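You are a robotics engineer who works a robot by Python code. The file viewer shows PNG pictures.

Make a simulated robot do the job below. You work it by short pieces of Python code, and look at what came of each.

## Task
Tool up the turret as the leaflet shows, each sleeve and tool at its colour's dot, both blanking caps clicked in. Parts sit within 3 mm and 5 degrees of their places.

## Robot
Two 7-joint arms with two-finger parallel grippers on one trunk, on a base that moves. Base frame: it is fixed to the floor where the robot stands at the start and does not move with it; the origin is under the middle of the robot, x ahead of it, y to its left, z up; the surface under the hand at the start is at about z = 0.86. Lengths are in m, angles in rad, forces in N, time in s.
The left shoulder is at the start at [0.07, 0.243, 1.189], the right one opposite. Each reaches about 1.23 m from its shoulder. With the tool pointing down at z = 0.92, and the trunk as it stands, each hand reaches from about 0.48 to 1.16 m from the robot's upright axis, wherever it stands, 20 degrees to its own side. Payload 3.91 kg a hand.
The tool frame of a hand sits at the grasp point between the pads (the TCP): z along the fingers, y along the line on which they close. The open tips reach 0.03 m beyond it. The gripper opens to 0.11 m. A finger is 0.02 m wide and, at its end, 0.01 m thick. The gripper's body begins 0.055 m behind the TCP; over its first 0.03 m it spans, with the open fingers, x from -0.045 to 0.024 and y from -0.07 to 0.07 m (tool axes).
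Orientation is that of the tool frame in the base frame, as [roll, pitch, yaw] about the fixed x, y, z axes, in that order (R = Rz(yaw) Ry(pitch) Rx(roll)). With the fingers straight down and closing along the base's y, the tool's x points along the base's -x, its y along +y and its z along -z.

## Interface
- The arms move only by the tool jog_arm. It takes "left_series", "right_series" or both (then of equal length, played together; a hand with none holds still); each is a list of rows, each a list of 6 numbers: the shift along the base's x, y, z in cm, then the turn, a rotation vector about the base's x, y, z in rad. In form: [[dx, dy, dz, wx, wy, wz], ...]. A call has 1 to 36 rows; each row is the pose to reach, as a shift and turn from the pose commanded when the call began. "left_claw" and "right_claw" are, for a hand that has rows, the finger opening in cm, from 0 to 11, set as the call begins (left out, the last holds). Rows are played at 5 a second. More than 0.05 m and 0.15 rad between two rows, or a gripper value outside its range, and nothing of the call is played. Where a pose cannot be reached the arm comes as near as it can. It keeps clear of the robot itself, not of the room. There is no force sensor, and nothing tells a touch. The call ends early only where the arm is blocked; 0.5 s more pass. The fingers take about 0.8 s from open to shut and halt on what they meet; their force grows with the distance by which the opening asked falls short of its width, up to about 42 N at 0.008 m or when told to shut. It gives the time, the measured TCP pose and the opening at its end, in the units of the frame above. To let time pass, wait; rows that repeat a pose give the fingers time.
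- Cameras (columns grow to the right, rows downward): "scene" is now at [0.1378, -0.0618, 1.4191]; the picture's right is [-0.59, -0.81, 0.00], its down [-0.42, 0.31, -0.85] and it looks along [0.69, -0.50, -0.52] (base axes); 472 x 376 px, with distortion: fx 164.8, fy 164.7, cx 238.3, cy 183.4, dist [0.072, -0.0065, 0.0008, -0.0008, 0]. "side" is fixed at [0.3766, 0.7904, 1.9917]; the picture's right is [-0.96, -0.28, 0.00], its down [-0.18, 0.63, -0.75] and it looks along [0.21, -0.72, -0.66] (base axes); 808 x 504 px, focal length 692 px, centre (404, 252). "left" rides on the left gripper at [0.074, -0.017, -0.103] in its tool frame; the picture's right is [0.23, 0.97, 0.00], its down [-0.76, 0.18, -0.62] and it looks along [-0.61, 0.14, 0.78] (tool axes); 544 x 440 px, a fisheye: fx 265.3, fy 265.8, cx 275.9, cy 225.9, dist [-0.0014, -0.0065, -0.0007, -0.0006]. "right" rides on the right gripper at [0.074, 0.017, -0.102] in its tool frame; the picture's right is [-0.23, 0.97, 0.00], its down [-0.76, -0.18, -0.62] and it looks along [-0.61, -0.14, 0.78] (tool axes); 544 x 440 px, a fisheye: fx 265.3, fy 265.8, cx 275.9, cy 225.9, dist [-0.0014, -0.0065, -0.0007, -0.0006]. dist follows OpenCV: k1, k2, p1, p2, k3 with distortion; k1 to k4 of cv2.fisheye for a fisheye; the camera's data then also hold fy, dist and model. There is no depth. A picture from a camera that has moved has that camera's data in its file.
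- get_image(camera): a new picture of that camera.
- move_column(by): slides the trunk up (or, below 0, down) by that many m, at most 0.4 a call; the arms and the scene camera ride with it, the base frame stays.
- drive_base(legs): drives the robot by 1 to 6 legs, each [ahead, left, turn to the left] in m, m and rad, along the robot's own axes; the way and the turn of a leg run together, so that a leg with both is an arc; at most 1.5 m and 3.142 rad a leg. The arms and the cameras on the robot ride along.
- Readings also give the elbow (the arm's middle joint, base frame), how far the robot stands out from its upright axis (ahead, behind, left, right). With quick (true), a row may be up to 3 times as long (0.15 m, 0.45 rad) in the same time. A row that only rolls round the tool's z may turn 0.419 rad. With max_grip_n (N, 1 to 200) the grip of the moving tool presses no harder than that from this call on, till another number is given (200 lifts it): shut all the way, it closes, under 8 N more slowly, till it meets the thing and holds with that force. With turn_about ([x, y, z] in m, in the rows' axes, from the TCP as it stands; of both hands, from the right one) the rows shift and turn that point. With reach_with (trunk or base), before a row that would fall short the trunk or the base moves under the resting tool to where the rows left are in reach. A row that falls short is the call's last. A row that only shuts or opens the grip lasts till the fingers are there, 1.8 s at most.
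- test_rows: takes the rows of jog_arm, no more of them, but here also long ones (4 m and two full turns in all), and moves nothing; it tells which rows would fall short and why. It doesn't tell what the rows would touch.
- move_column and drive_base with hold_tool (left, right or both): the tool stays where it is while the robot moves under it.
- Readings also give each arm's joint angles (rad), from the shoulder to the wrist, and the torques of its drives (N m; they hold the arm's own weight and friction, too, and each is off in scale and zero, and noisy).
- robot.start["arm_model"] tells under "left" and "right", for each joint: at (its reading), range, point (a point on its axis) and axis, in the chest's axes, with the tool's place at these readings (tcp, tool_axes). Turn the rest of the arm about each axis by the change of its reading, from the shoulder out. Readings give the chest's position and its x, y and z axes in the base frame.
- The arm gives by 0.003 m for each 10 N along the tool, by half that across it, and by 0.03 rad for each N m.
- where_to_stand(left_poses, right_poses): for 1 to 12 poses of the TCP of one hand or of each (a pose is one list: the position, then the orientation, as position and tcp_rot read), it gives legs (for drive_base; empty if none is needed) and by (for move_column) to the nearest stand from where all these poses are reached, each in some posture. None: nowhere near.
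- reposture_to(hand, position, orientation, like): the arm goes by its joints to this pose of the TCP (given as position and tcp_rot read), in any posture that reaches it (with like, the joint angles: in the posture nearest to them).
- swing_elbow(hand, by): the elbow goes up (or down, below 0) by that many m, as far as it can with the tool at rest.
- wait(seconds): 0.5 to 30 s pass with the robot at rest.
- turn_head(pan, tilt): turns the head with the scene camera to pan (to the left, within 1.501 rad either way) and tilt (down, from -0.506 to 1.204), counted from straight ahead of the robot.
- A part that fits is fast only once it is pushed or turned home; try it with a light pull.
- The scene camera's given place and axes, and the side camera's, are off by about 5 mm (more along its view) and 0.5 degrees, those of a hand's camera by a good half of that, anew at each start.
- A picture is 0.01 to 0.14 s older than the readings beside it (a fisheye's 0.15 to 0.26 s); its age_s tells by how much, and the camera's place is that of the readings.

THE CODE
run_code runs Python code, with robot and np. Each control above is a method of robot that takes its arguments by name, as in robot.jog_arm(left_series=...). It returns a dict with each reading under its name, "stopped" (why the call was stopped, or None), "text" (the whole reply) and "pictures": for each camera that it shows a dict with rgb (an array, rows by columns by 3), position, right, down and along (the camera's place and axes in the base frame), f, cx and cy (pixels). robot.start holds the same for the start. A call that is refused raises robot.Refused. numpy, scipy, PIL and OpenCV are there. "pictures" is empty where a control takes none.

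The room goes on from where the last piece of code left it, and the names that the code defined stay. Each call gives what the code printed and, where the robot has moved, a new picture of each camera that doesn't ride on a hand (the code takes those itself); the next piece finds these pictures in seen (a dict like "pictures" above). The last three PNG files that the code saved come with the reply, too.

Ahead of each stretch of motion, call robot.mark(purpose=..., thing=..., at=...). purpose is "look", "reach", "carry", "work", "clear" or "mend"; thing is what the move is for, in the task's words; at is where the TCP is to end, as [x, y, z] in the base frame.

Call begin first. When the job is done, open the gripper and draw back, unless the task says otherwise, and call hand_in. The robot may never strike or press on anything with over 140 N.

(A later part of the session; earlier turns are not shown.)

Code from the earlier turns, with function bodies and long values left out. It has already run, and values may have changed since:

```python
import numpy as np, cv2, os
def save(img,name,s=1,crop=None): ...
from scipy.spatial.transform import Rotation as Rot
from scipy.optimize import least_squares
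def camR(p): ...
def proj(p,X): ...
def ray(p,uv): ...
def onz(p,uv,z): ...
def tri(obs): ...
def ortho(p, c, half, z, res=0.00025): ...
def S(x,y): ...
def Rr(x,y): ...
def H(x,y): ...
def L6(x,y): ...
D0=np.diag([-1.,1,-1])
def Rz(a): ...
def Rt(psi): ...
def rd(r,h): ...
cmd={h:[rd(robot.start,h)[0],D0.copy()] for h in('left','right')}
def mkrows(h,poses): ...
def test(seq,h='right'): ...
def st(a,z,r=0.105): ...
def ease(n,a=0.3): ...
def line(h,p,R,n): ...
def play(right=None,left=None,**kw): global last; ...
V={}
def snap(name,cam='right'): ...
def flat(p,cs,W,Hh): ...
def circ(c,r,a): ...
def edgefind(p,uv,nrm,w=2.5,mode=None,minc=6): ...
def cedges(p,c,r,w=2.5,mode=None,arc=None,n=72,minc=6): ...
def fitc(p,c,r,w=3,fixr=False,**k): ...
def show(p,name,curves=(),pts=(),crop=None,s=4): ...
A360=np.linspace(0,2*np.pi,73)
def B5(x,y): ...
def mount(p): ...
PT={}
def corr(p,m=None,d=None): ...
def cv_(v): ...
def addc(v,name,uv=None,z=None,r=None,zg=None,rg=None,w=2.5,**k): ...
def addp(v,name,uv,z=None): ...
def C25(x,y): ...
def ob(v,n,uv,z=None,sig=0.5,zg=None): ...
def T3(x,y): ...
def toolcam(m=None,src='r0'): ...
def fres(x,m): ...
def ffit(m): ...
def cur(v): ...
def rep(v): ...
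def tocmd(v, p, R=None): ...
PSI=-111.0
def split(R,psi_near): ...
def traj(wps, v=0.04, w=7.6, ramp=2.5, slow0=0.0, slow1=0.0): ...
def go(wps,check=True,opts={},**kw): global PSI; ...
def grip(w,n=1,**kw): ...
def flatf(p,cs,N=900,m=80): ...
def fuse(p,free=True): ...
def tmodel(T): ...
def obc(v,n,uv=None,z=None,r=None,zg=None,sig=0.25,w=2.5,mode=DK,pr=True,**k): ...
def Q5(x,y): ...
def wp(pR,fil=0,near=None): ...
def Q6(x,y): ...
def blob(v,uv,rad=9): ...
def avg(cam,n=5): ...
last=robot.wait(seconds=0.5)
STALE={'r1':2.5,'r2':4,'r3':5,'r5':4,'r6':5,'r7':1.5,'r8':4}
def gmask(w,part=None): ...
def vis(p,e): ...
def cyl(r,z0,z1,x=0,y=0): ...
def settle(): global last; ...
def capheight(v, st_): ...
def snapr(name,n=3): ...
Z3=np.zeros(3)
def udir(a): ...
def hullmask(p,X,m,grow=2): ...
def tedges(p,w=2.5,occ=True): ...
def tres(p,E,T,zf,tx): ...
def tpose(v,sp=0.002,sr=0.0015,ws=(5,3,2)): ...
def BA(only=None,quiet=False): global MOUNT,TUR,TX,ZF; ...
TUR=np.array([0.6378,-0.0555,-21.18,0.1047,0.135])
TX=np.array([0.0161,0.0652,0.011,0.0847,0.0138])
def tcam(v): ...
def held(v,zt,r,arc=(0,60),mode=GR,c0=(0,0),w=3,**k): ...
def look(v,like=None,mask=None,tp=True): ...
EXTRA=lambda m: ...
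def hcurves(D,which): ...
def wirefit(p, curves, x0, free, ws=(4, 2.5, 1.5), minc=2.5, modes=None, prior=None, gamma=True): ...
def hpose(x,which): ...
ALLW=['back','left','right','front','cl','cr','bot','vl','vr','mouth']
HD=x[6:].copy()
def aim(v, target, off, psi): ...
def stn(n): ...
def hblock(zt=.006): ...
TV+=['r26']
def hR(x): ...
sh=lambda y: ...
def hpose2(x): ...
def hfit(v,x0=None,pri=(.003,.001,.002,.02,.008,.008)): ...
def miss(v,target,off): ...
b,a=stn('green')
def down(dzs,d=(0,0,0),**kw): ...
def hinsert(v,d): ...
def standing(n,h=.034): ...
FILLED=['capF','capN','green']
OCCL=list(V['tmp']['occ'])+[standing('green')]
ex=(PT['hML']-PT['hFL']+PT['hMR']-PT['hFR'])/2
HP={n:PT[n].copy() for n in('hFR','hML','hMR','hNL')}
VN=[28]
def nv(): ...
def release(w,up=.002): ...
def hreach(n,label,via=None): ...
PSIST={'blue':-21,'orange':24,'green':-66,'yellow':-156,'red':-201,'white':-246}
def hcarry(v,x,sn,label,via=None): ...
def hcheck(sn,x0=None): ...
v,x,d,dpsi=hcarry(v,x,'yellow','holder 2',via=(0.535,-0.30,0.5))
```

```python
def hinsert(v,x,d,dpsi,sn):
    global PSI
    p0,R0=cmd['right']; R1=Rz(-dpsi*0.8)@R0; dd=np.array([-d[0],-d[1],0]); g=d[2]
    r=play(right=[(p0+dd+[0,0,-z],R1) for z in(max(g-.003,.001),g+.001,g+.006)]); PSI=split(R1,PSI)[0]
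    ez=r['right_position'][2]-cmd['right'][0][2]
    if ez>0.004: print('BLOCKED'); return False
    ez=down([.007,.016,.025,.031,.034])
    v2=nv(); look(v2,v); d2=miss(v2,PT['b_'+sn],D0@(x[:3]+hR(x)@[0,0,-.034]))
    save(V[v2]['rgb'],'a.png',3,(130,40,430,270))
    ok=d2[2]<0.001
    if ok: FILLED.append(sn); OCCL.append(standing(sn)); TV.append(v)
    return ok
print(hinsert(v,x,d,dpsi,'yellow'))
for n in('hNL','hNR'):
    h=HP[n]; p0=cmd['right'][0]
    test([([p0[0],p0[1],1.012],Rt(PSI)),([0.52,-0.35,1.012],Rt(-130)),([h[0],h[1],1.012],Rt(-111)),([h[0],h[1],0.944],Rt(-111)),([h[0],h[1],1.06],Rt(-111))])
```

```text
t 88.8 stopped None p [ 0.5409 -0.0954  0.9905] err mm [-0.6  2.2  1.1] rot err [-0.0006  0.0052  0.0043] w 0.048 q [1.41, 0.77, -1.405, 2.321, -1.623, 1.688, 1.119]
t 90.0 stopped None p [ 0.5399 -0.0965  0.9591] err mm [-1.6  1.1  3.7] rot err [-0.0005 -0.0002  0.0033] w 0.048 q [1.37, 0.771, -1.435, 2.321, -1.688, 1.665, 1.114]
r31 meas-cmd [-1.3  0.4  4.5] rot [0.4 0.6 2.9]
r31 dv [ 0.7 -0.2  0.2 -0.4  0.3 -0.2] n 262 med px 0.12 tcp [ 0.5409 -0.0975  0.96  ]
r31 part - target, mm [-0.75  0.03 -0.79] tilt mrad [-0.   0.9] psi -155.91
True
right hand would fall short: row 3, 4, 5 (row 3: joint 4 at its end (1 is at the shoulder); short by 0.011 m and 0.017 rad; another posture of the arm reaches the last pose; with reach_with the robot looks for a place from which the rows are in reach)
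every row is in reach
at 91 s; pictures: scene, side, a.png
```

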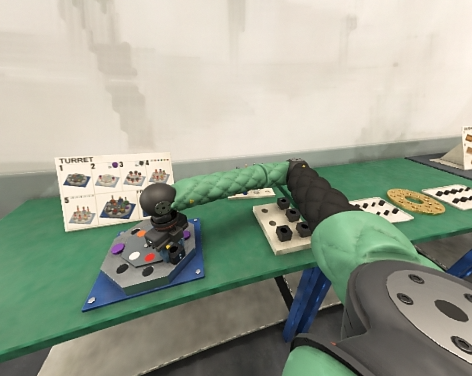

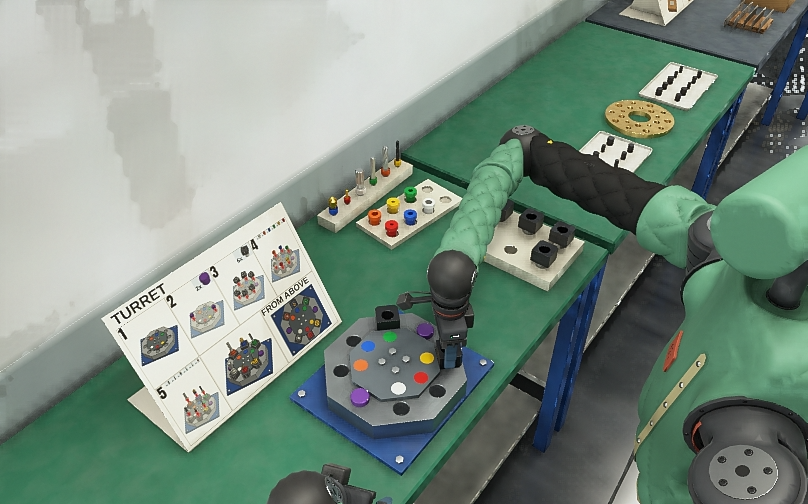

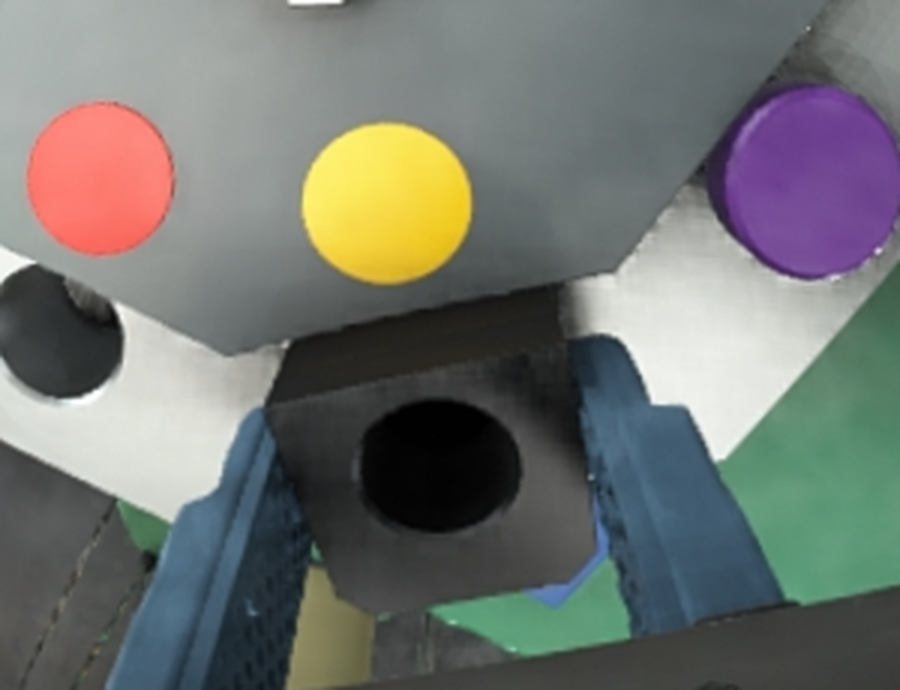

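```python
AM=robot.start['arm_model']['right']
def fk(q,chest=None):
    R=np.eye(3); t=np.zeros(3); pts=[]
    for qi,a0,pt,ax in zip(q,AM['at'],AM['point'],AM['axis']):
        pt=np.array(pt); pts.append(R@pt+t); Ri=Rot.from_rotvec(np.array(ax)/np.linalg.norm(ax)*(qi-a0)).as_matrix()
        t=R@(pt-Ri@pt)+t; R=R@Ri
    cp=np.array(last['chest position']) if chest is None else chest; CA=np.array(last['chest axes']).T
    return cp+CA@(R@np.array(AM['tcp'])+t),CA@R@np.array(AM['tool_axes']).T,[cp+CA@p for p in pts]
q=np.array(last['right_joint angles']); print(fk(q)[0],last['right_position'],last['right_elbow'],last['chest position'])
def ik(p,R,ez,q0,dz=0):
    ch=np.array(last['chest position'])+[0,0,dz]
    def f(q): a,b,c=fk(q,ch); return np.r_[a-p,Rot.from_matrix(b@R.T).as_rotvec()*.3,c[3][2]-ch[2]-ez]
    s=least_squares(f,q0); return s.x,np.abs(s.fun).max()
for dz in(0,.06,.1,.15):
  for ez in(0.02,-.08,-.18):
    print(dz,ez,[np.round(ik(np.r_[HP['hNL'][:2],z],Rt(-111),ez,[1.26,1.66,-1.3,2.35,-1.6,1.5,-.5],dz)[0][[1,3,5]],2) for z in(.945,1.0,1.055)])
print(robot.where_to_stand(right_poses=[[*HP['hNL'][:2],z,*Rot.from_matrix(Rt(-111)).as_euler('xyz')] for z in(.945,1.055)])['text'])
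```

```text
[ 0.5318 -0.092   0.9653] [0.54, -0.0965, 0.959] [0.4759, -0.5956, 1.1113] [0.0094, 0.0003, 1.1882]
0 0.02 [array([1.76, 2.5 , 1.43]), array([1.77, 2.51, 1.53]), array([1.76, 2.5 , 1.64])]
0 -0.08 [array([1.83, 2.5 , 1.64]), array([1.82, 2.51, 1.74]), array([1.8 , 2.5 , 1.84])]
0 -0.18 [array([1.98, 2.5 , 1.84]), array([1.97, 2.51, 1.95]), array([1.96, 2.5 , 2.06])]
0.06 0.02 [array([1.72, 2.47, 1.32]), array([1.75, 2.5 , 1.42]), array([1.77, 2.51, 1.52])]
0.06 -0.08 [array([1.82, 2.47, 1.52]), array([1.83, 2.5 , 1.63]), array([1.82, 2.51, 1.73])]
0.06 -0.18 [array([1.99, 2.47, 1.73]), array([1.98, 2.5 , 1.83]), array([1.97, 2.51, 1.94])]
0.1 0.02 [array([1.69, 2.45, 1.24]), array([1.73, 2.48, 1.35]), array([1.76, 2.5 , 1.45])]
0.1 -0.08 [array([1.8 , 2.45, 1.45]), array([1.82, 2.48, 1.55]), array([1.83, 2.5 , 1.65])]
0.1 -0.18 [array([1.99, 2.45, 1.65]), array([1.99, 2.48, 1.76]), array([1.98, 2.5 , 1.86])]
0.15 0.02 [array([1.65, 2.4 , 1.14]), array([1.7 , 2.45, 1.25]), array([1.74, 2.48, 1.36])]
0.15 -0.08 [array([1.78, 2.4 , 1.35]), array([1.81, 2.45, 1.46]), array([1.82, 2.48, 1.56])]
0.15 -0.18 [array([1.98, 2.4 , 1.56]), array([1.99, 2.45, 1.66]), array([1.99, 2.48, 1.77])]
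legs: []
by: 0.0
at 91 s; pictures: scene, side
```

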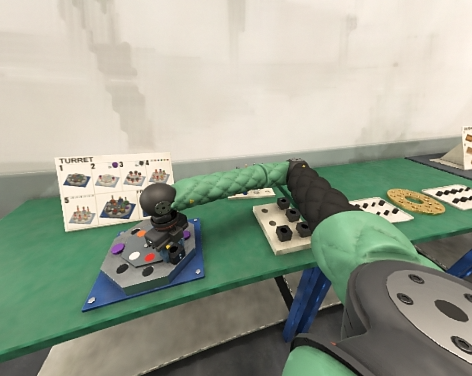

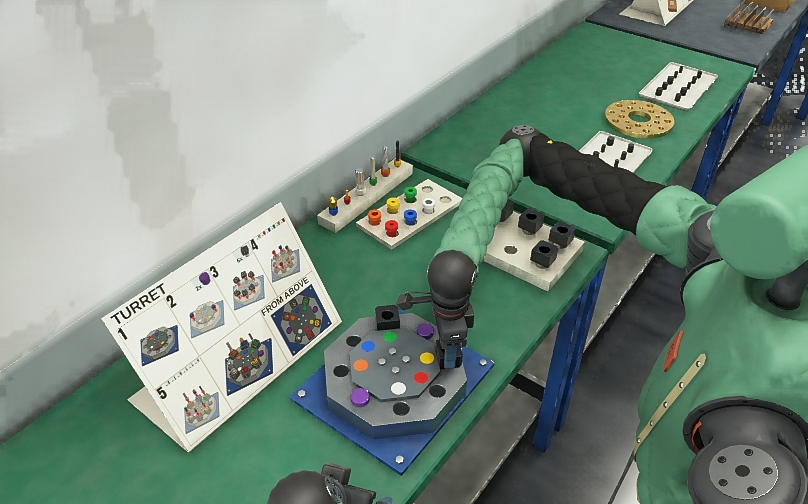

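```python
robot.mark(purpose='clear',thing='holder 2 (trunk up for the near holders)',at=[0.541,-0.098,1.13])
release(6.6,up=.003)
z0=last['right_position'][2]
last=robot.move_column(by=0.17); print(last['text'])
cmd['right'][0]=cmd['right'][0]+[0,0,0.17]; cmd['left'][0]=cmd['left'][0]+[0,0,0.17]
print(np.array(last['right_position'])-cmd['right'][0])
h=HP['hNL']
test([([0.52,-0.33,1.07],Rt(-130)),([h[0],h[1],1.005],Rt(-111)),([h[0],h[1],0.944],Rt(-111)),([h[0],h[1],1.05],Rt(-111)),([0.52,-0.33,1.06],Rt(-150)),([0.539,-0.017,1.06],Rt(-201)),([0.539,-0.017,0.955],Rt(-201))])
```

```text
t 91.3 stopped None p [ 0.5393 -0.0945  0.9595] err mm [-2.2  3.1  1.1] rot err [-0.0003  0.0021  0.0033] w 0.0659 q [1.368, 0.771, -1.433, 2.32, -1.686, 1.665, 1.114]
time_s: 94.0
left_position: [0.597, 0.3235, 1.2518]
left_tcp_rot: [-3.14, 0.612, 1.576]
left_width: 0.1099
left_joint angles: [1.089, 1.319, -0.92, 2.171, 1.99, -1.33, -0.761]
left_joint torques: [18.51, 18.85, 20.63, -1.07, -0.09, 0.48, -0.79]
left_elbow: [0.2262, 0.7633, 1.3084]
right_position: [0.5397, -0.0965, 1.1285]
right_tcp_rot: [-3.141, 0.002, 0.421]
right_width: 0.0659
right_joint angles: [1.37, 0.773, -1.442, 2.321, -1.689, 1.658, 1.114]
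right_joint torques: [38.88, 4.46, 14.36, 0.28, 0.14, 0.05, -0.14]
right_elbow: [0.4729, -0.5922, 1.2828]
trunk travel left (down, up): [-0.804, 0.136]
robot x, y, heading: [0.0012, -0.0005, 0.001]
stands out: [0.668, 0.27, 0.853, 0.674]
chest position: [0.0105, 0.0024, 1.3605]
chest axes: [[1.0, 0.0, -0.0077], [0.0, 1.0, -0.0019], [0.0077, 0.0019, 1.0]]
head pan, tilt: [-0.628, 0.538]
[-0.0018  0.0011  0.0001]
every row is in reach
at 94 s; pictures: scene, side
```

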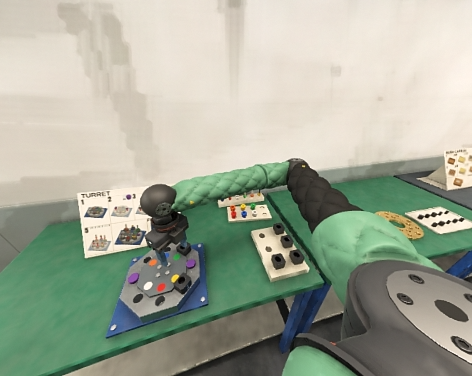

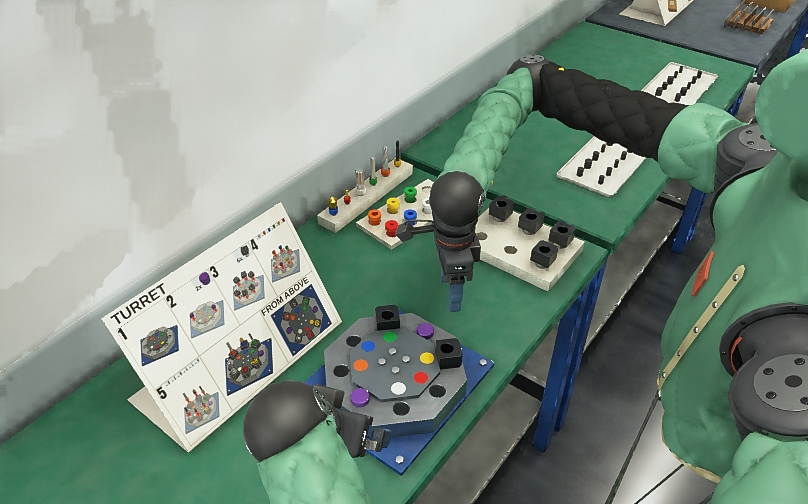

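```python
V['tmp']=dict(mask=gmask(.066),filled=list(FILLED),occ=list(OCCL))
vv=nv(); snapr(vv); V[vv].update(V['tmp']); tpose(vv); STALE[vv]=2; TV.append(vv); save(V[vv]['rgb'],'b.png',2)
def hreach(n,label,via=None,lift=True):
    h=HP[n]; robot.mark(purpose='reach',thing=label,at=[h[0],h[1],0.946])
    p0=cmd['right'][0]; W=[([p0[0],p0[1],1.012],PSI,0.022,Z3)] if lift else []
    if via is not None: W.append(([via[0],via[1],1.015 if lift else 1.07],(PSI-111)/2,0.09,Z3))
    go(W+[([h[0]+.0007,h[1]-.0005,1.012],-111,0.03,Z3),([h[0]+.0007,h[1]-.0005,0.982],-111,0,Z3)],opts=dict(v=0.045))
    v=nv(); look(v,tp=False); p=cv_(v); p['mask']=gmask(.066)
    x,info=wirefit(p,lambda x:hpose(x,ALLW),np.r_[h,np.radians(-111),0,0,HD],[0,1,3],ws=(6,4,2.5,1.5))
    x,info=wirefit(p,lambda x:hpose(x,ALLW),x,[0,1,2,3],ws=(2,1.5),prior=[.003,.003,.001,.05])
    print(n,x[:3],'yaw %.2f'%np.degrees(x[3]),'med %.2f'%info['med'],info['by'])
    show(p,'a.png',curves=hpose(x,ALLW),crop=(130,60,430,270),s=3); return v,x
v,x=hreach('hNL','holder 3',via=(0.50,-0.33),lift=False)
BA(only=['r26','r30',vv])
```

```text
r32 meas-cmd [-0.9  1.1  0.5] rot [-0.5  1.9  2.8]
r32 dv [ 0.1 -0.1  0.3 -0.3 -0.2 -0.1] n 376 med px 0.14 tcp [ 0.5407 -0.0967  1.1291]
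rows 13 t 97.7 stopped None p [ 0.3937 -0.4626  0.9819] err mm [-0.4  1.8 -0.1] rot err [ 0.0028  0.0017 -0.0003] w 0.0659 q [1.091, 1.672, -1.607, 2.443, -1.951, 1.206, -0.363]
r33 meas-cmd [-0.7  0.9  0.7] rot [ 4.4 -0.5 -0.2]
hNL [ 0.3937 -0.4641  0.9389] yaw -110.97 med 0.16 [(20, 0.18), (20, -0.0), (20, 0.03), (20, 0.0), (5, -0.03), (5, -0.01), (17, -0.14), (10, -0.14), (10, 0.06), (29, -0.1)]
r26 n 0 130 rms 0.35 dv [-0.1  0.6  0.1  1.   0.2 -0.3] []
r30 n 0 109 rms 0.35 dv [ 0.6 -0.5 -0.1 -0.1 -0.9  0.6] []
r32 n 0 128 rms 0.29 dv [-0.2  0.3  0.2 -0.6 -0.1  0.1] []
mount [ 0.39  5.69  4.26  3.34 -0.12 -1.73] cost 574.7 dof 1192 fingers [ 0.5  9.4  0.1 25.   0.6]
z {'bolt': 0.8815, 'cap': 0.8971, 'hr': 0.8942, 'ht': 0.9396, 'sl': 0.9063, 'sr': 0.8783, 'tr': 0.8941} TUR [  0.637   -0.0546 -21.0581   0.1048   0.1355] ZF 0.9206 TX [16.   66.04 10.13 85.79 14.06]
at 98 s; pictures: scene, side, b.png, a.png
```

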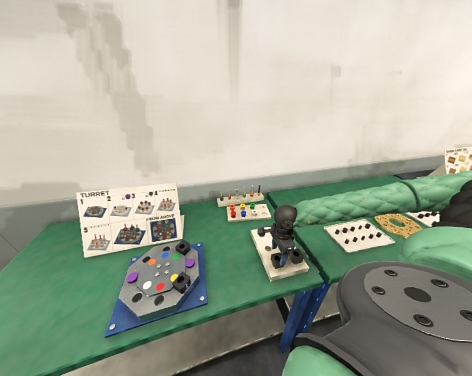

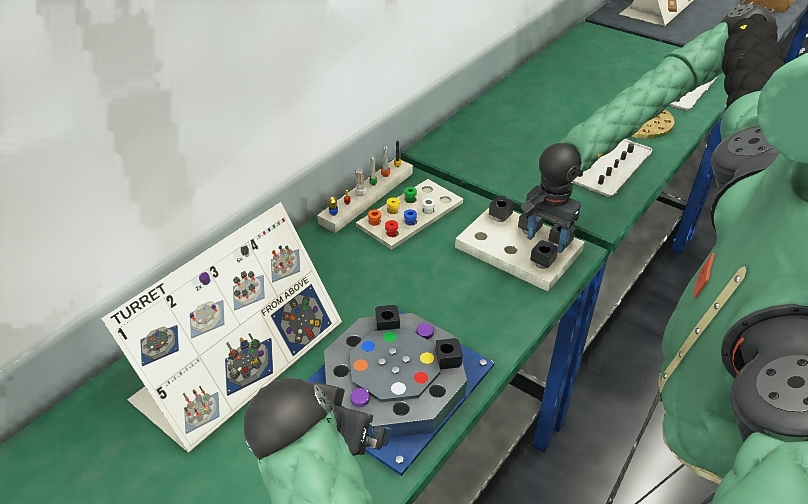

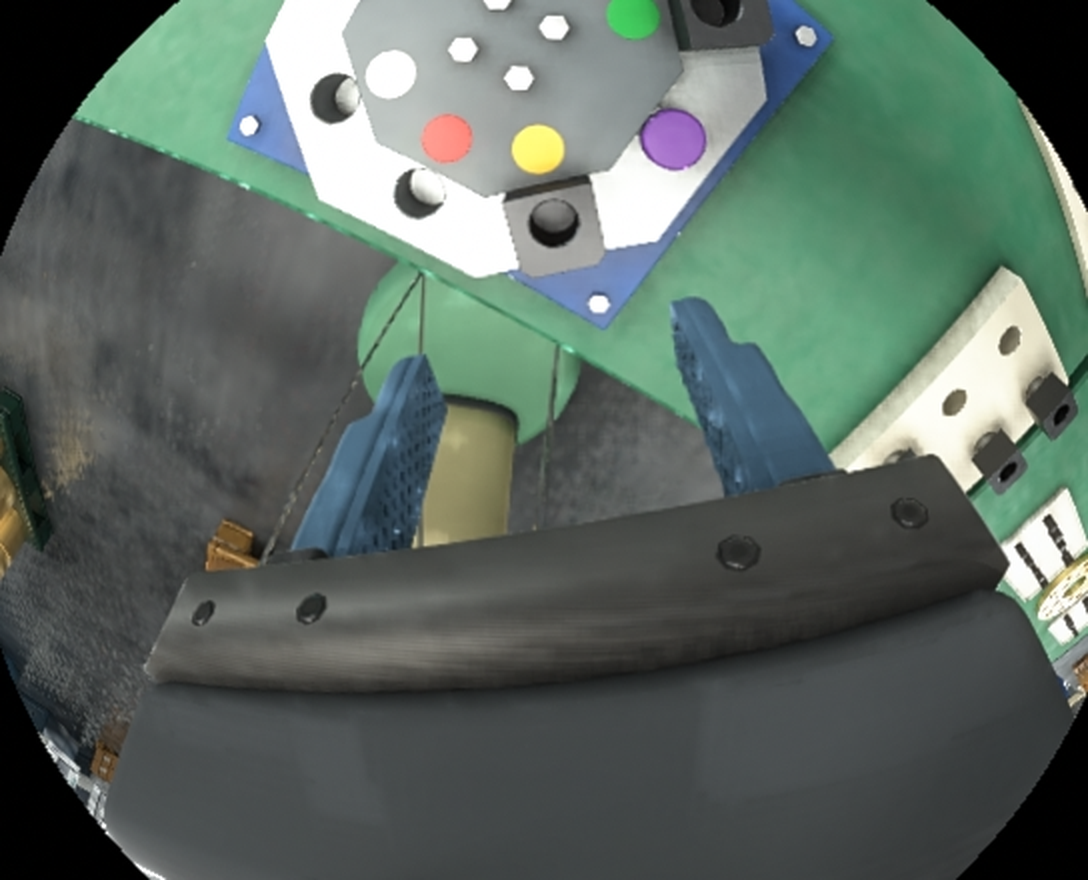

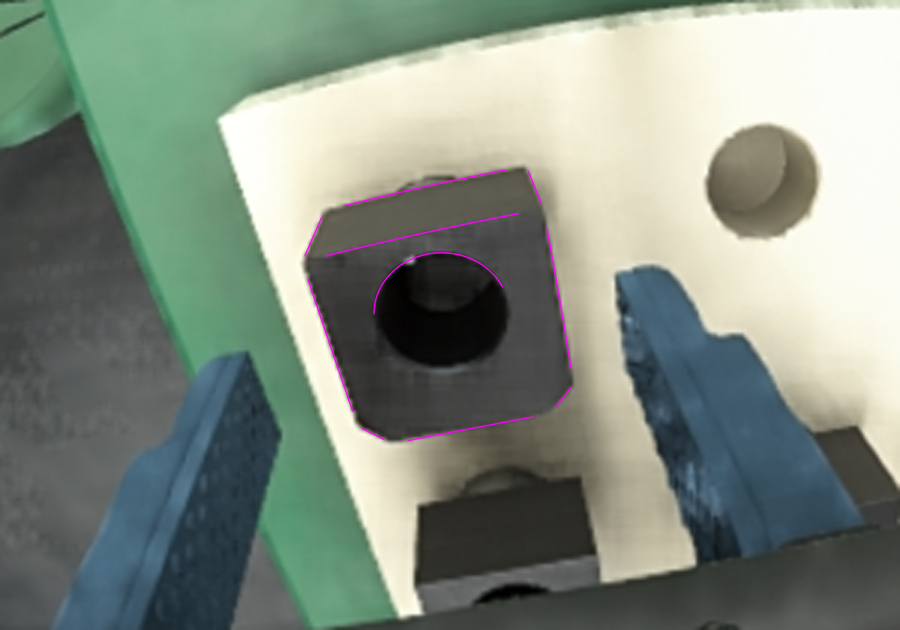

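```python
def hcarry(v,x,sn,label,via=None):
    go([wp(aim(v,x[:3],[0.0005,0,0.0065],np.degrees(x[3])))],opts=dict(v=0.02,ramp=1.5))
    r=grip(0); assert 0.046<r['right_width']<0.0495
    b=PT['b_'+sn]; a=PSIST[sn]+0.1
    robot.mark(purpose='carry',thing='%s (%s station)'%(label,sn),at=[b[0],b[1],0.961])
    p0=cmd['right'][0]; W=[([p0[0],p0[1],1.005],PSI,0.0,Z3),([p0[0],p0[1],1.052],PSI,0.03,Z3)]
    if via is not None: W.append(([via[0],via[1],1.06],PSI+(a-PSI)*via[2],0.09,Z3))
    go(W+[([b[0],b[1]-.0003,1.06],a,0.028,Z3),([b[0],b[1]-.0003,1.002],a,0,Z3)],opts=dict(v=0.045,slow0=0.02,slow1=0.005))
    return hcheck(sn)
v,x,d,dpsi=hcarry(v,x,'red','holder 3',via=(0.52,-0.33,0.4))
```

```text
rows 4 t 99.5 stopped None p [ 0.3924 -0.4632  0.9462] err mm [-1.8  2.3  1.5] rot err [ 0.0047  0.001  -0.001 ] w 0.0659 q [1.042, 1.639, -1.641, 2.409, -2.019, 1.152, -0.34]
t 100.5 stopped None p [ 0.3928 -0.4632  0.9458] err mm [-1.4  2.3  1.1] rot err [0.0035 0.0036 0.    ] w 0.0477 q [1.042, 1.637, -1.639, 2.405, -2.014, 1.154, -0.342]
rows 21 t 105.8 stopped None p [ 0.5378 -0.0139  1.0037] err mm [-1.4  3.4  1.7] rot err [-0.0035 -0.0019  0.0028] w 0.0477 q [1.185, 0.6, -1.518, 2.211, -1.936, 1.625, 1.953]
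r34 meas-cmd [-1.8  2.1  2. ] rot [-3.  -1.7  3.3]
r34 dv [ 0.5 -0.4 -0.2 -0.   0.   0.6] n 267 med px 0.14 tcp [ 0.538  -0.0156  1.0037]
r34 top [ 0.63 -0.11  6.6 ] end [ 0.47 -0.11 76.6 ] yaw 0.06 tilt [ 0.1 -2.3] med 0.20 [-0.03, -0.1, 0.07, -0.5, -0.01, 0.24, -0.19, -0.07, 0.24, -0.06, -0.02]
r34 part - target, mm [-0.67  1.07  6.48] tilt mrad [-3.  -1.7] psi -200.67
yaw off 0.45
at 106 s; pictures: scene, side, a.png
```

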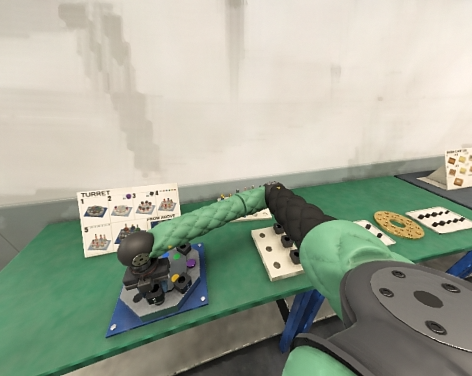

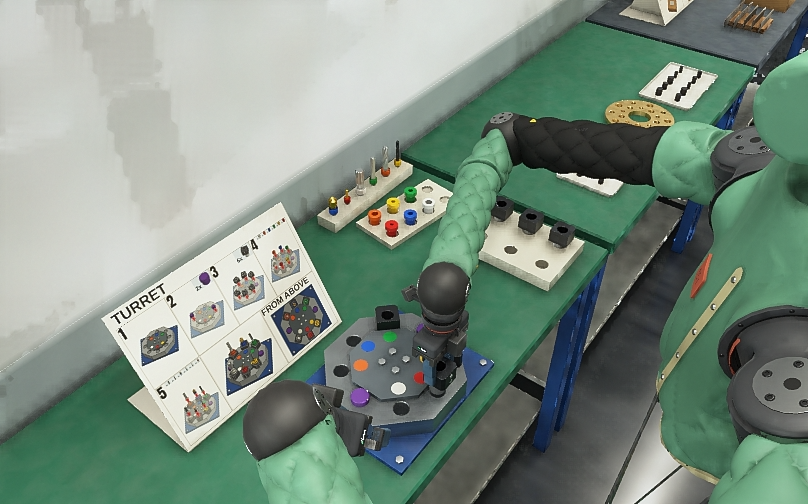

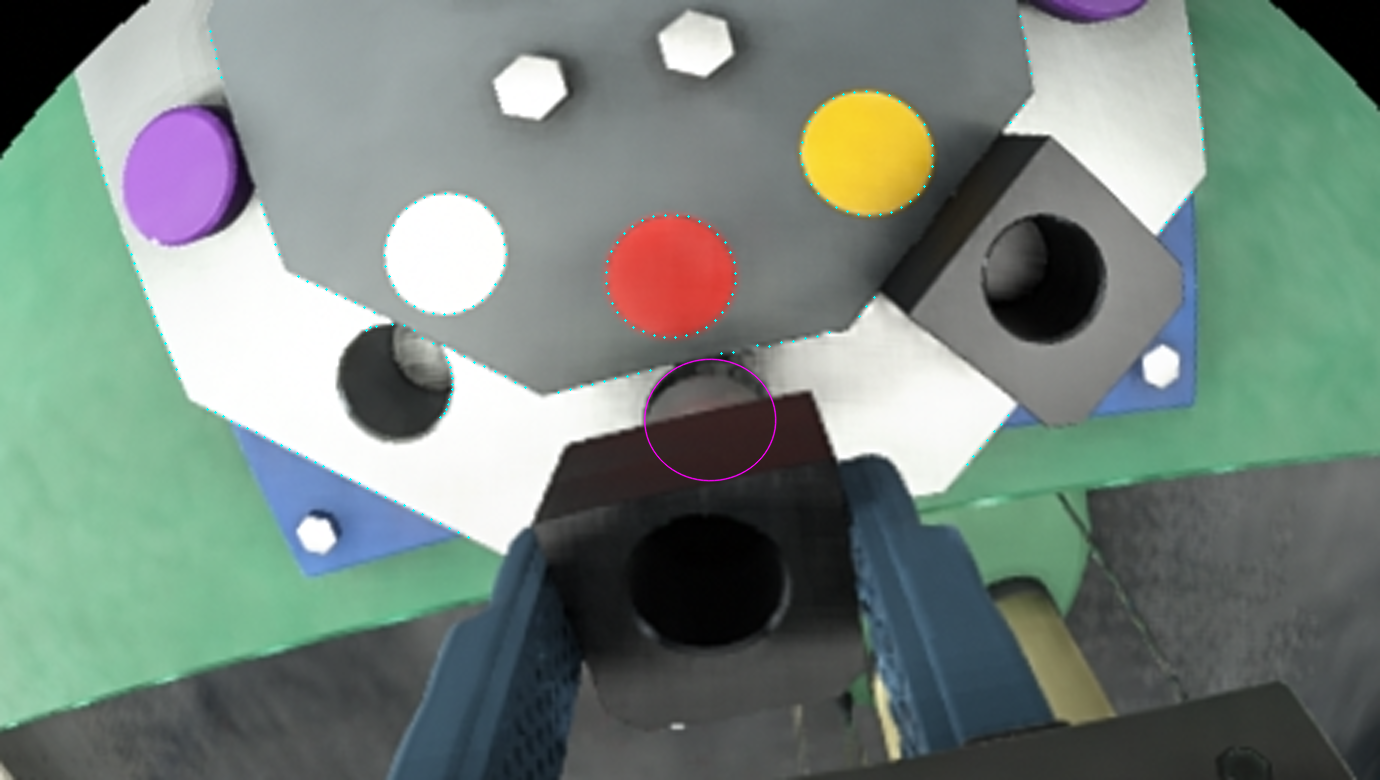

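```python
ok=hinsert(v,x,d,dpsi,'red'); print(ok)
if ok:
    os.replace('a.png','b.png')
    robot.mark(purpose='clear',thing='holder 3',at=[0.539,-0.017,1.01]); release(6.6,up=.003)
    v,x=hreach('hNR','holder 4',via=(0.52,-0.36))
```

```text
t 107.3 stopped None p [ 0.5381 -0.0162  0.9935] err mm [-1.8  2.1  4. ] rot err [-0.003   0.0022  0.003 ] w 0.0477 q [1.171, 0.602, -1.524, 2.199, -1.948, 1.616, 1.95]
t 108.4 stopped None p [ 0.5376 -0.0157  0.9604] err mm [-2.3  2.6  4.9] rot err [ 0.0006 -0.0002  0.004 ] w 0.0477 q [1.133, 0.602, -1.55, 2.176, -2.004, 1.583, 1.934]
r35 meas-cmd [-2.5  1.4  5.3] rot [ 0.9 -2.4  2.7]
r35 dv [ 0.8  0.2 -0.1 -0.1  0.2  0.1] n 207 med px 0.12 tcp [ 0.5383 -0.0167  0.9607]
r35 part - target, mm [-0.33  0.22 -0.51] tilt mrad [ 0.8 -2.2] psi -201.09
True
t 109.5 stopped None p [ 0.5394 -0.0175  0.9593] err mm [-0.5  0.8  0.8] rot err [-0.0002 -0.0021  0.004 ] w 0.0658 q [1.134, 0.604, -1.55, 2.176, -2.005, 1.583, 1.934]
rows 17 t 113.9 stopped None p [ 0.3622 -0.5447  0.9824] err mm [-0.5  3.4  0.4] rot err [ 0.0032  0.0026 -0.0023] w 0.0658 q [1.138, 1.833, -1.689, 2.379, -1.902, 1.119, -0.585]
r36 meas-cmd [-0.5  2.   1.4] rot [ 3.3  2.4 -3.5]
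hNR [ 0.3616 -0.5476  0.94  ] yaw -110.97 med 0.17 [(18, 0.19), (20, -0.12), (20, 0.02), (20, -0.25), (5, -0.32), (5, 0.23), (17, -0.1), (10, -0.33), (10, 0.07), (30, -0.03)]
at 114 s; pictures: scene, side, b.png, a.png
```

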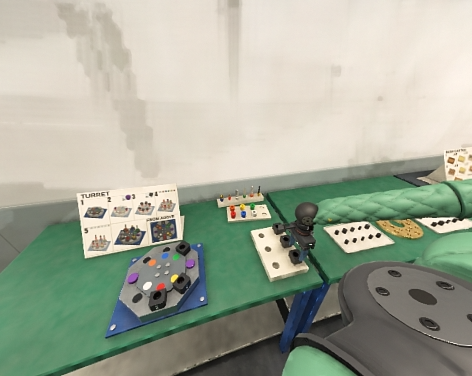

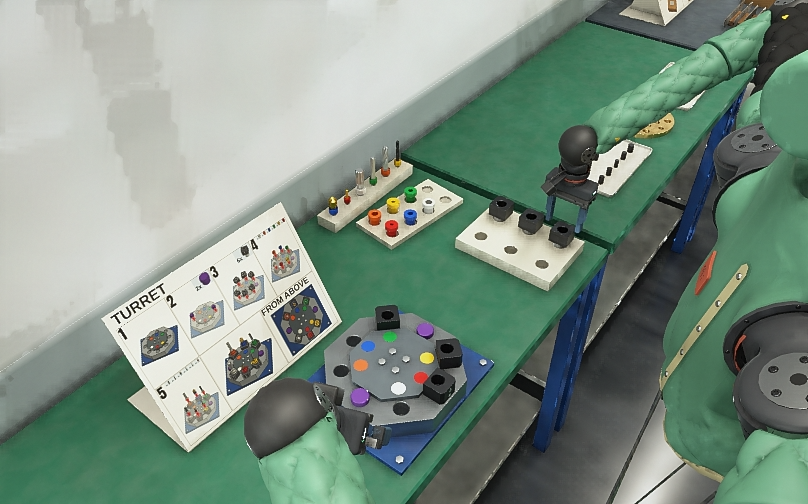

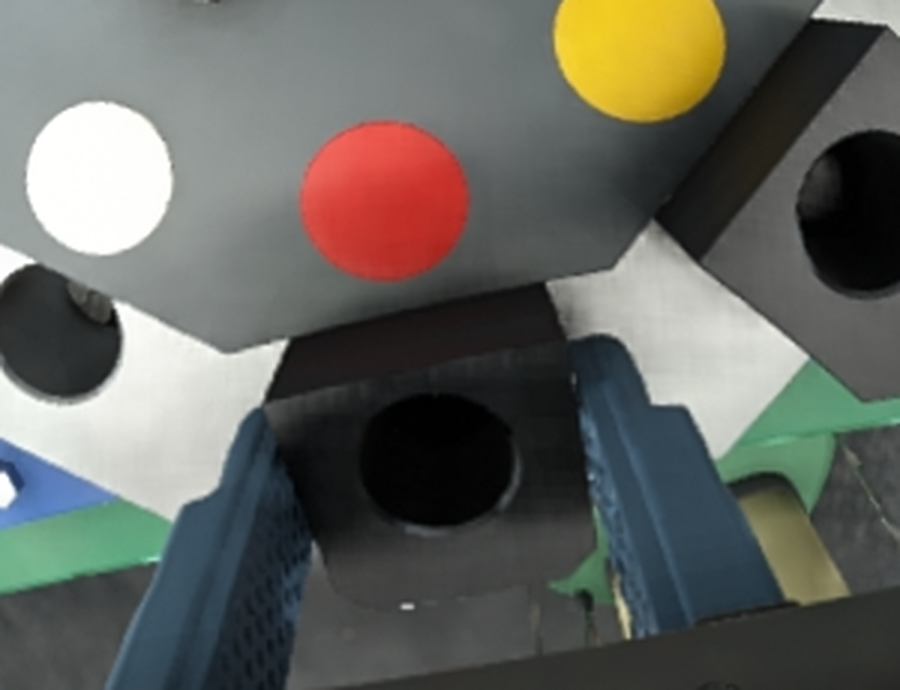

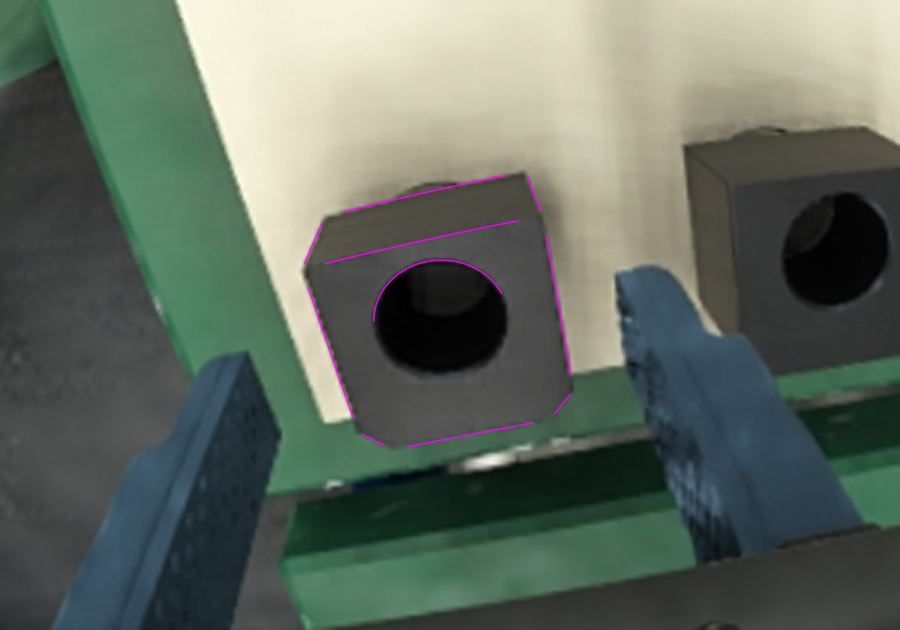

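```python
v,x,d,dpsi=hcarry(v,x,'white','holder 4',via=(0.53,-0.36,0.38))
```

```text
rows 4 t 115.8 stopped None p [ 0.3606 -0.5482  0.9452] err mm [-1.3  1.9  0.2] rot err [0.0043 0.0001 0.0025] w 0.0658 q [1.094, 1.792, -1.731, 2.342, -1.96, 1.056, -0.567]
t 116.9 stopped None p [ 0.3602 -0.5477  0.9476] err mm [-1.7  2.4  2.6] rot err [ 0.0036 -0.0018  0.0015] w 0.0481 q [1.093, 1.794, -1.73, 2.344, -1.963, 1.054, -0.564]
rows 27 t 123.4 stopped None p [0.5927 0.0424 1.0031] err mm [-1.8  1.5  1.1] rot err [-0.0008 -0.0032  0.0022] w 0.0481 q [1.19, 0.478, -1.485, 2.047, -1.925, 1.637, 2.688]
r37 meas-cmd [-1.1  1.1  1.9] rot [ 0.7 -2.9  2.7]
r37 dv [ 0.2  0.2 -0.1 -0.3  0.3 -0.7] n 257 med px 0.13 tcp [0.5936 0.0422 1.0038]
r37 top [ 0.38 -0.08  7.24] end [ 0.23 -0.21 77.24] yaw -0.30 tilt [-1.9 -2.2] med 0.26 [0.25, -0.44, 0.06, -0.34, -0.58, 0.19, -0.17, 0.0, 0.1, -0.05, -0.09]
r37 part - target, mm [-0.43  0.89  5.9 ] tilt mrad [ 0.3 -2.5] psi -245.79
yaw off -0.03
at 124 s; pictures: scene, side, a.png
```

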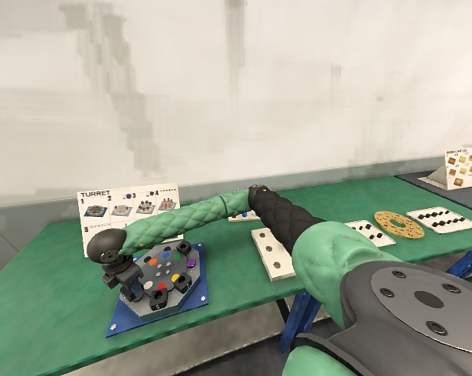

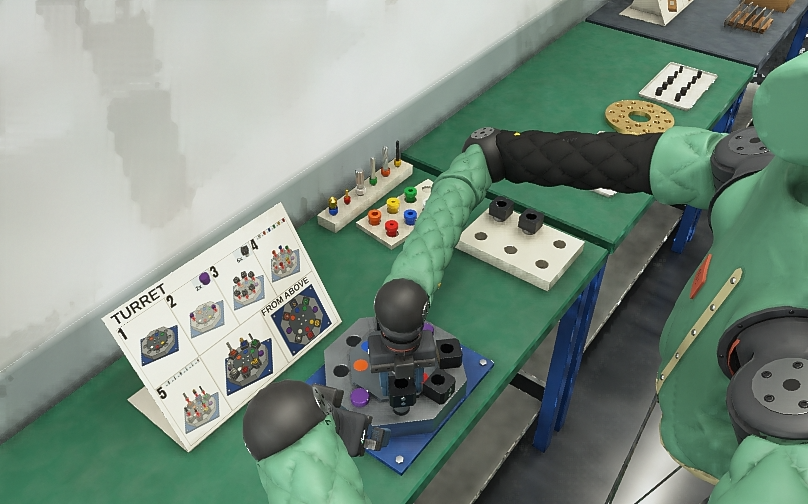

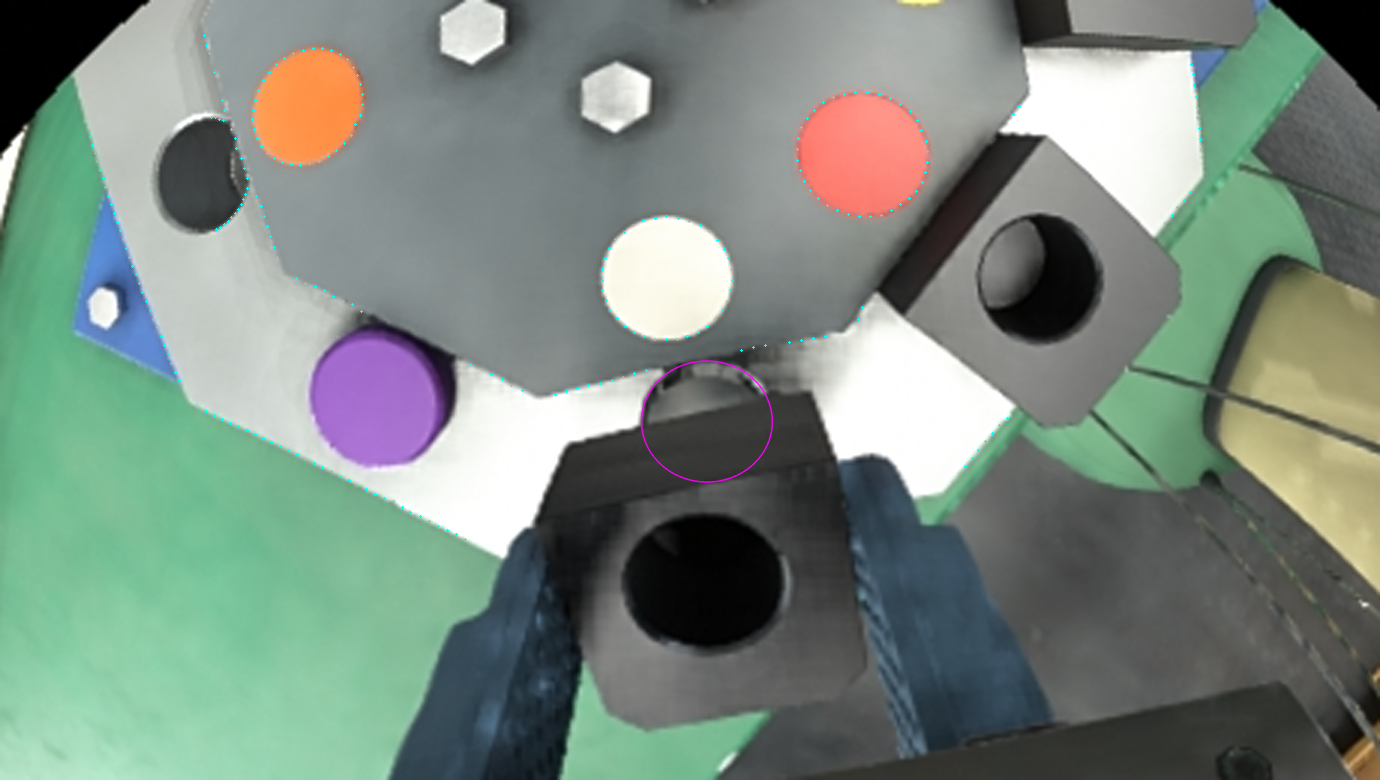

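```python
def hinsert(v,x,d,dpsi,sn):
    global PSI
    p0,R0=cmd['right']; R1=Rz(-dpsi*0.8)@R0; dd=np.array([-d[0],-d[1],0]); g=d[2]
    r=play(right=[(p0+dd+[0,0,-z],R1) for z in(max(g-.004,.001),g-.001,g+.003,g+.008)]); PSI=split(R1,PSI)[0]
    ez=r['right_position'][2]-cmd['right'][0][2]
    if ez>0.005: print('BLOCKED'); return False
    ez=down([.007,.016,.024,.029,.032])
    v2=nv(); look(v2,v); d2=miss(v2,PT['b_'+sn],D0@(x[:3]+hR(x)@[0,0,-.034]))
    save(V[v2]['rgb'],'b.png',3,(130,40,430,270))
    ok=d2[2]<0.001
    if ok: FILLED.append(sn); OCCL.append(standing(sn)); TV.append(v)
    return ok
ok=hinsert(v,x,d,dpsi,'white'); print(ok)
if ok:
    robot.mark(purpose='clear',thing='holder 4',at=[0.594,0.041,1.01]); release(6.6,up=.003)
    v,x=hreach('hMR','holder 5',via=(0.54,-0.3))
```

```text
t 125.2 stopped None p [0.594  0.0428 0.99  ] err mm [-0.9  2.8  1.9] rot err [ 0.0046 -0.003   0.0037] w 0.0481 q [1.176, 0.48, -1.494, 2.039, -1.944, 1.623, 2.681]
t 126.5 stopped None p [0.5946 0.0435 0.9611] err mm [-0.3  3.5  5. ] rot err [ 0.0007 -0.0015  0.0027] w 0.0481 q [1.145, 0.478, -1.515, 2.014, -1.983, 1.599, 2.665]
r38 meas-cmd [-0.8  2.9  5. ] rot [ 0.5 -1.4  2.6]
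r38 dv [ 0.  -1.  -0.2 -0.1  0.5 -0.9] n 200 med px 0.17 tcp [0.5941 0.0419 0.9609]
r38 part - target, mm [-0.07  0.5  -0.95] tilt mrad [ 0.4 -0.9] psi -245.77
True
t 128.0 stopped None p [0.5933 0.0419 0.9593] err mm [-1.6  1.9  0.2] rot err [-0.0021 -0.0003  0.0027] w 0.066 q [1.145, 0.478, -1.515, 2.016, -1.981, 1.6, 2.667]
rows 22 t 133.5 stopped None p [ 0.4404 -0.5771  0.9842] err mm [-1.8  1.5  2.2] rot err [ 0.0011  0.0002 -0.0003] w 0.066 q [1.204, 1.728, -1.656, 2.225, -1.812, 1.178, -0.661]
r39 meas-cmd [-1.5  1.2  3. ] rot [ 1.6 -0.7 -0.8]
hMR [ 0.4403 -0.578   0.9401] yaw -110.92 med 0.18 [(18, -0.0), (20, -0.04), (20, -0.05), (20, -0.03), (5, -0.26), (5, 0.46), (20, -0.15), (10, -0.34), (10, 0.18), (30, -0.04)]
at 134 s; pictures: scene, side, b.png, a.png
```

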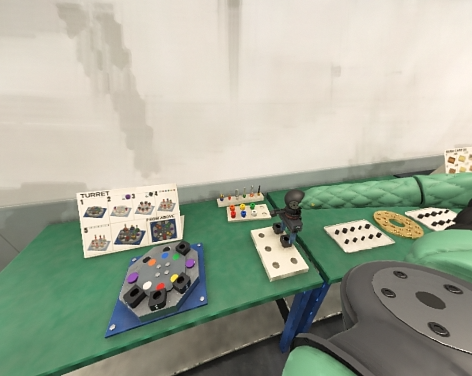

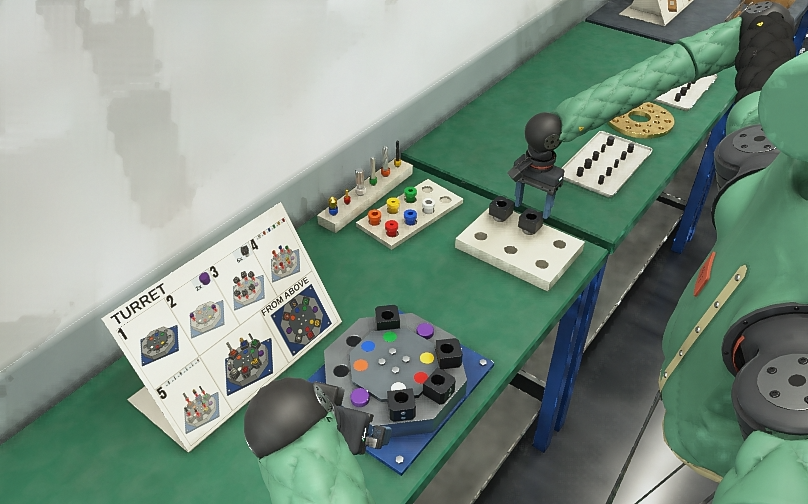

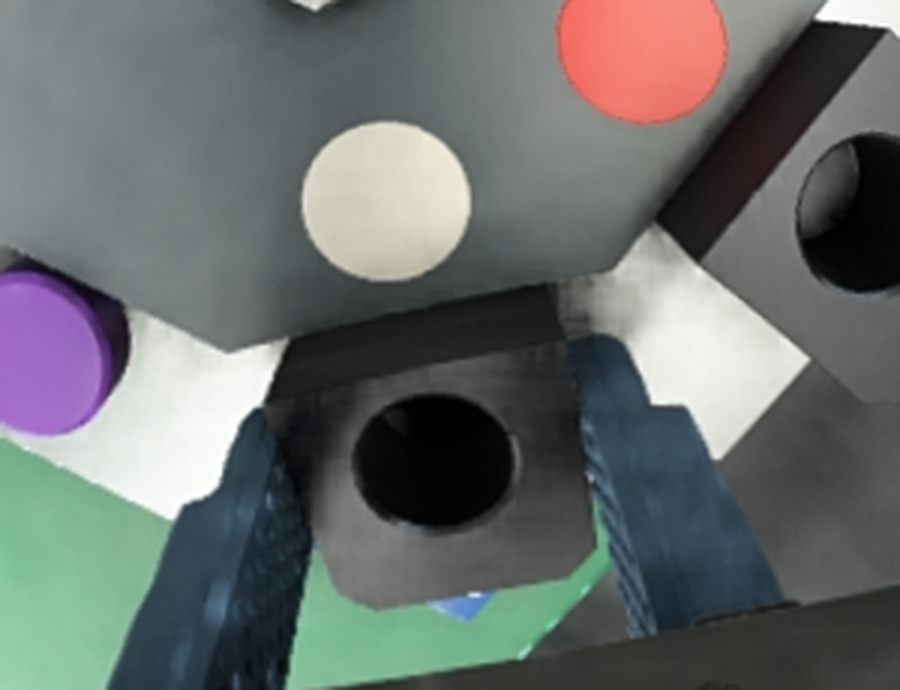

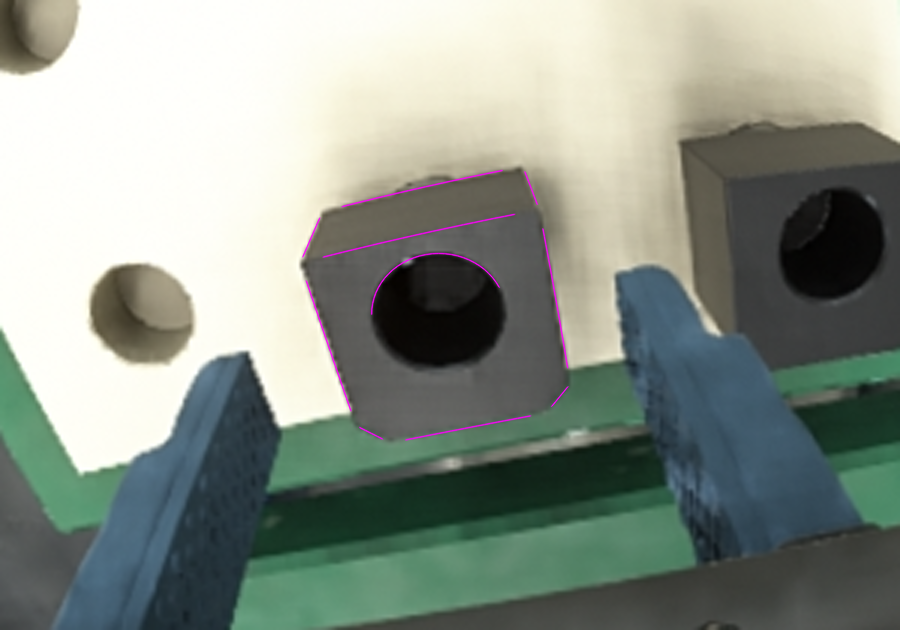

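```python
v,x,d,dpsi=hcarry(v,x,'orange','holder 5')
```

```text
rows 4 t 135.3 stopped None p [ 0.4415 -0.5769  0.9455] err mm [-0.2  2.8  1.9] rot err [ 0.0011  0.0002 -0.0011] w 0.066 q [1.157, 1.695, -1.689, 2.192, -1.859, 1.112, -0.641]
t 136.1 stopped None p [ 0.4414 -0.5788  0.9445] err mm [-0.3  0.9  0.9] rot err [ 0.0028  0.0017 -0.0011] w 0.0479 q [1.157, 1.693, -1.688, 2.19, -1.855, 1.112, -0.644]
rows 27 t 142.7 stopped None p [ 0.7318 -0.0113  1.0032] err mm [-1.   1.1  1.2] rot err [ 0.0023 -0.0012  0.001 ] w 0.0479 q [1.36, 0.524, -1.606, 1.796, -1.789, 1.468, -2.276]
r40 meas-cmd [-0.6  1.1  1.6] rot [ 2.6 -0.9  0.2]
r40 dv [-0.3 -0.2  0.2  0.5  0.6 -0.2] n 249 med px 0.13 tcp [ 0.7319 -0.0114  1.0038]
r40 top [-0.42 -0.19  6.19] end [-0.59 -0.55 76.19] yaw -0.17 tilt [-5.2 -2.4] med 0.18 [-0.1, 0.06, 0.32, -0.24, -0.16, 0.05, -0.0, 0.13, 0.22, -0.14, -0.07]
r40 part - target, mm [-0.19  0.66  6.99] tilt mrad [ 3.1 -0.3] psi 24.09
yaw off -0.02
at 143 s; pictures: scene, side, a.png
```

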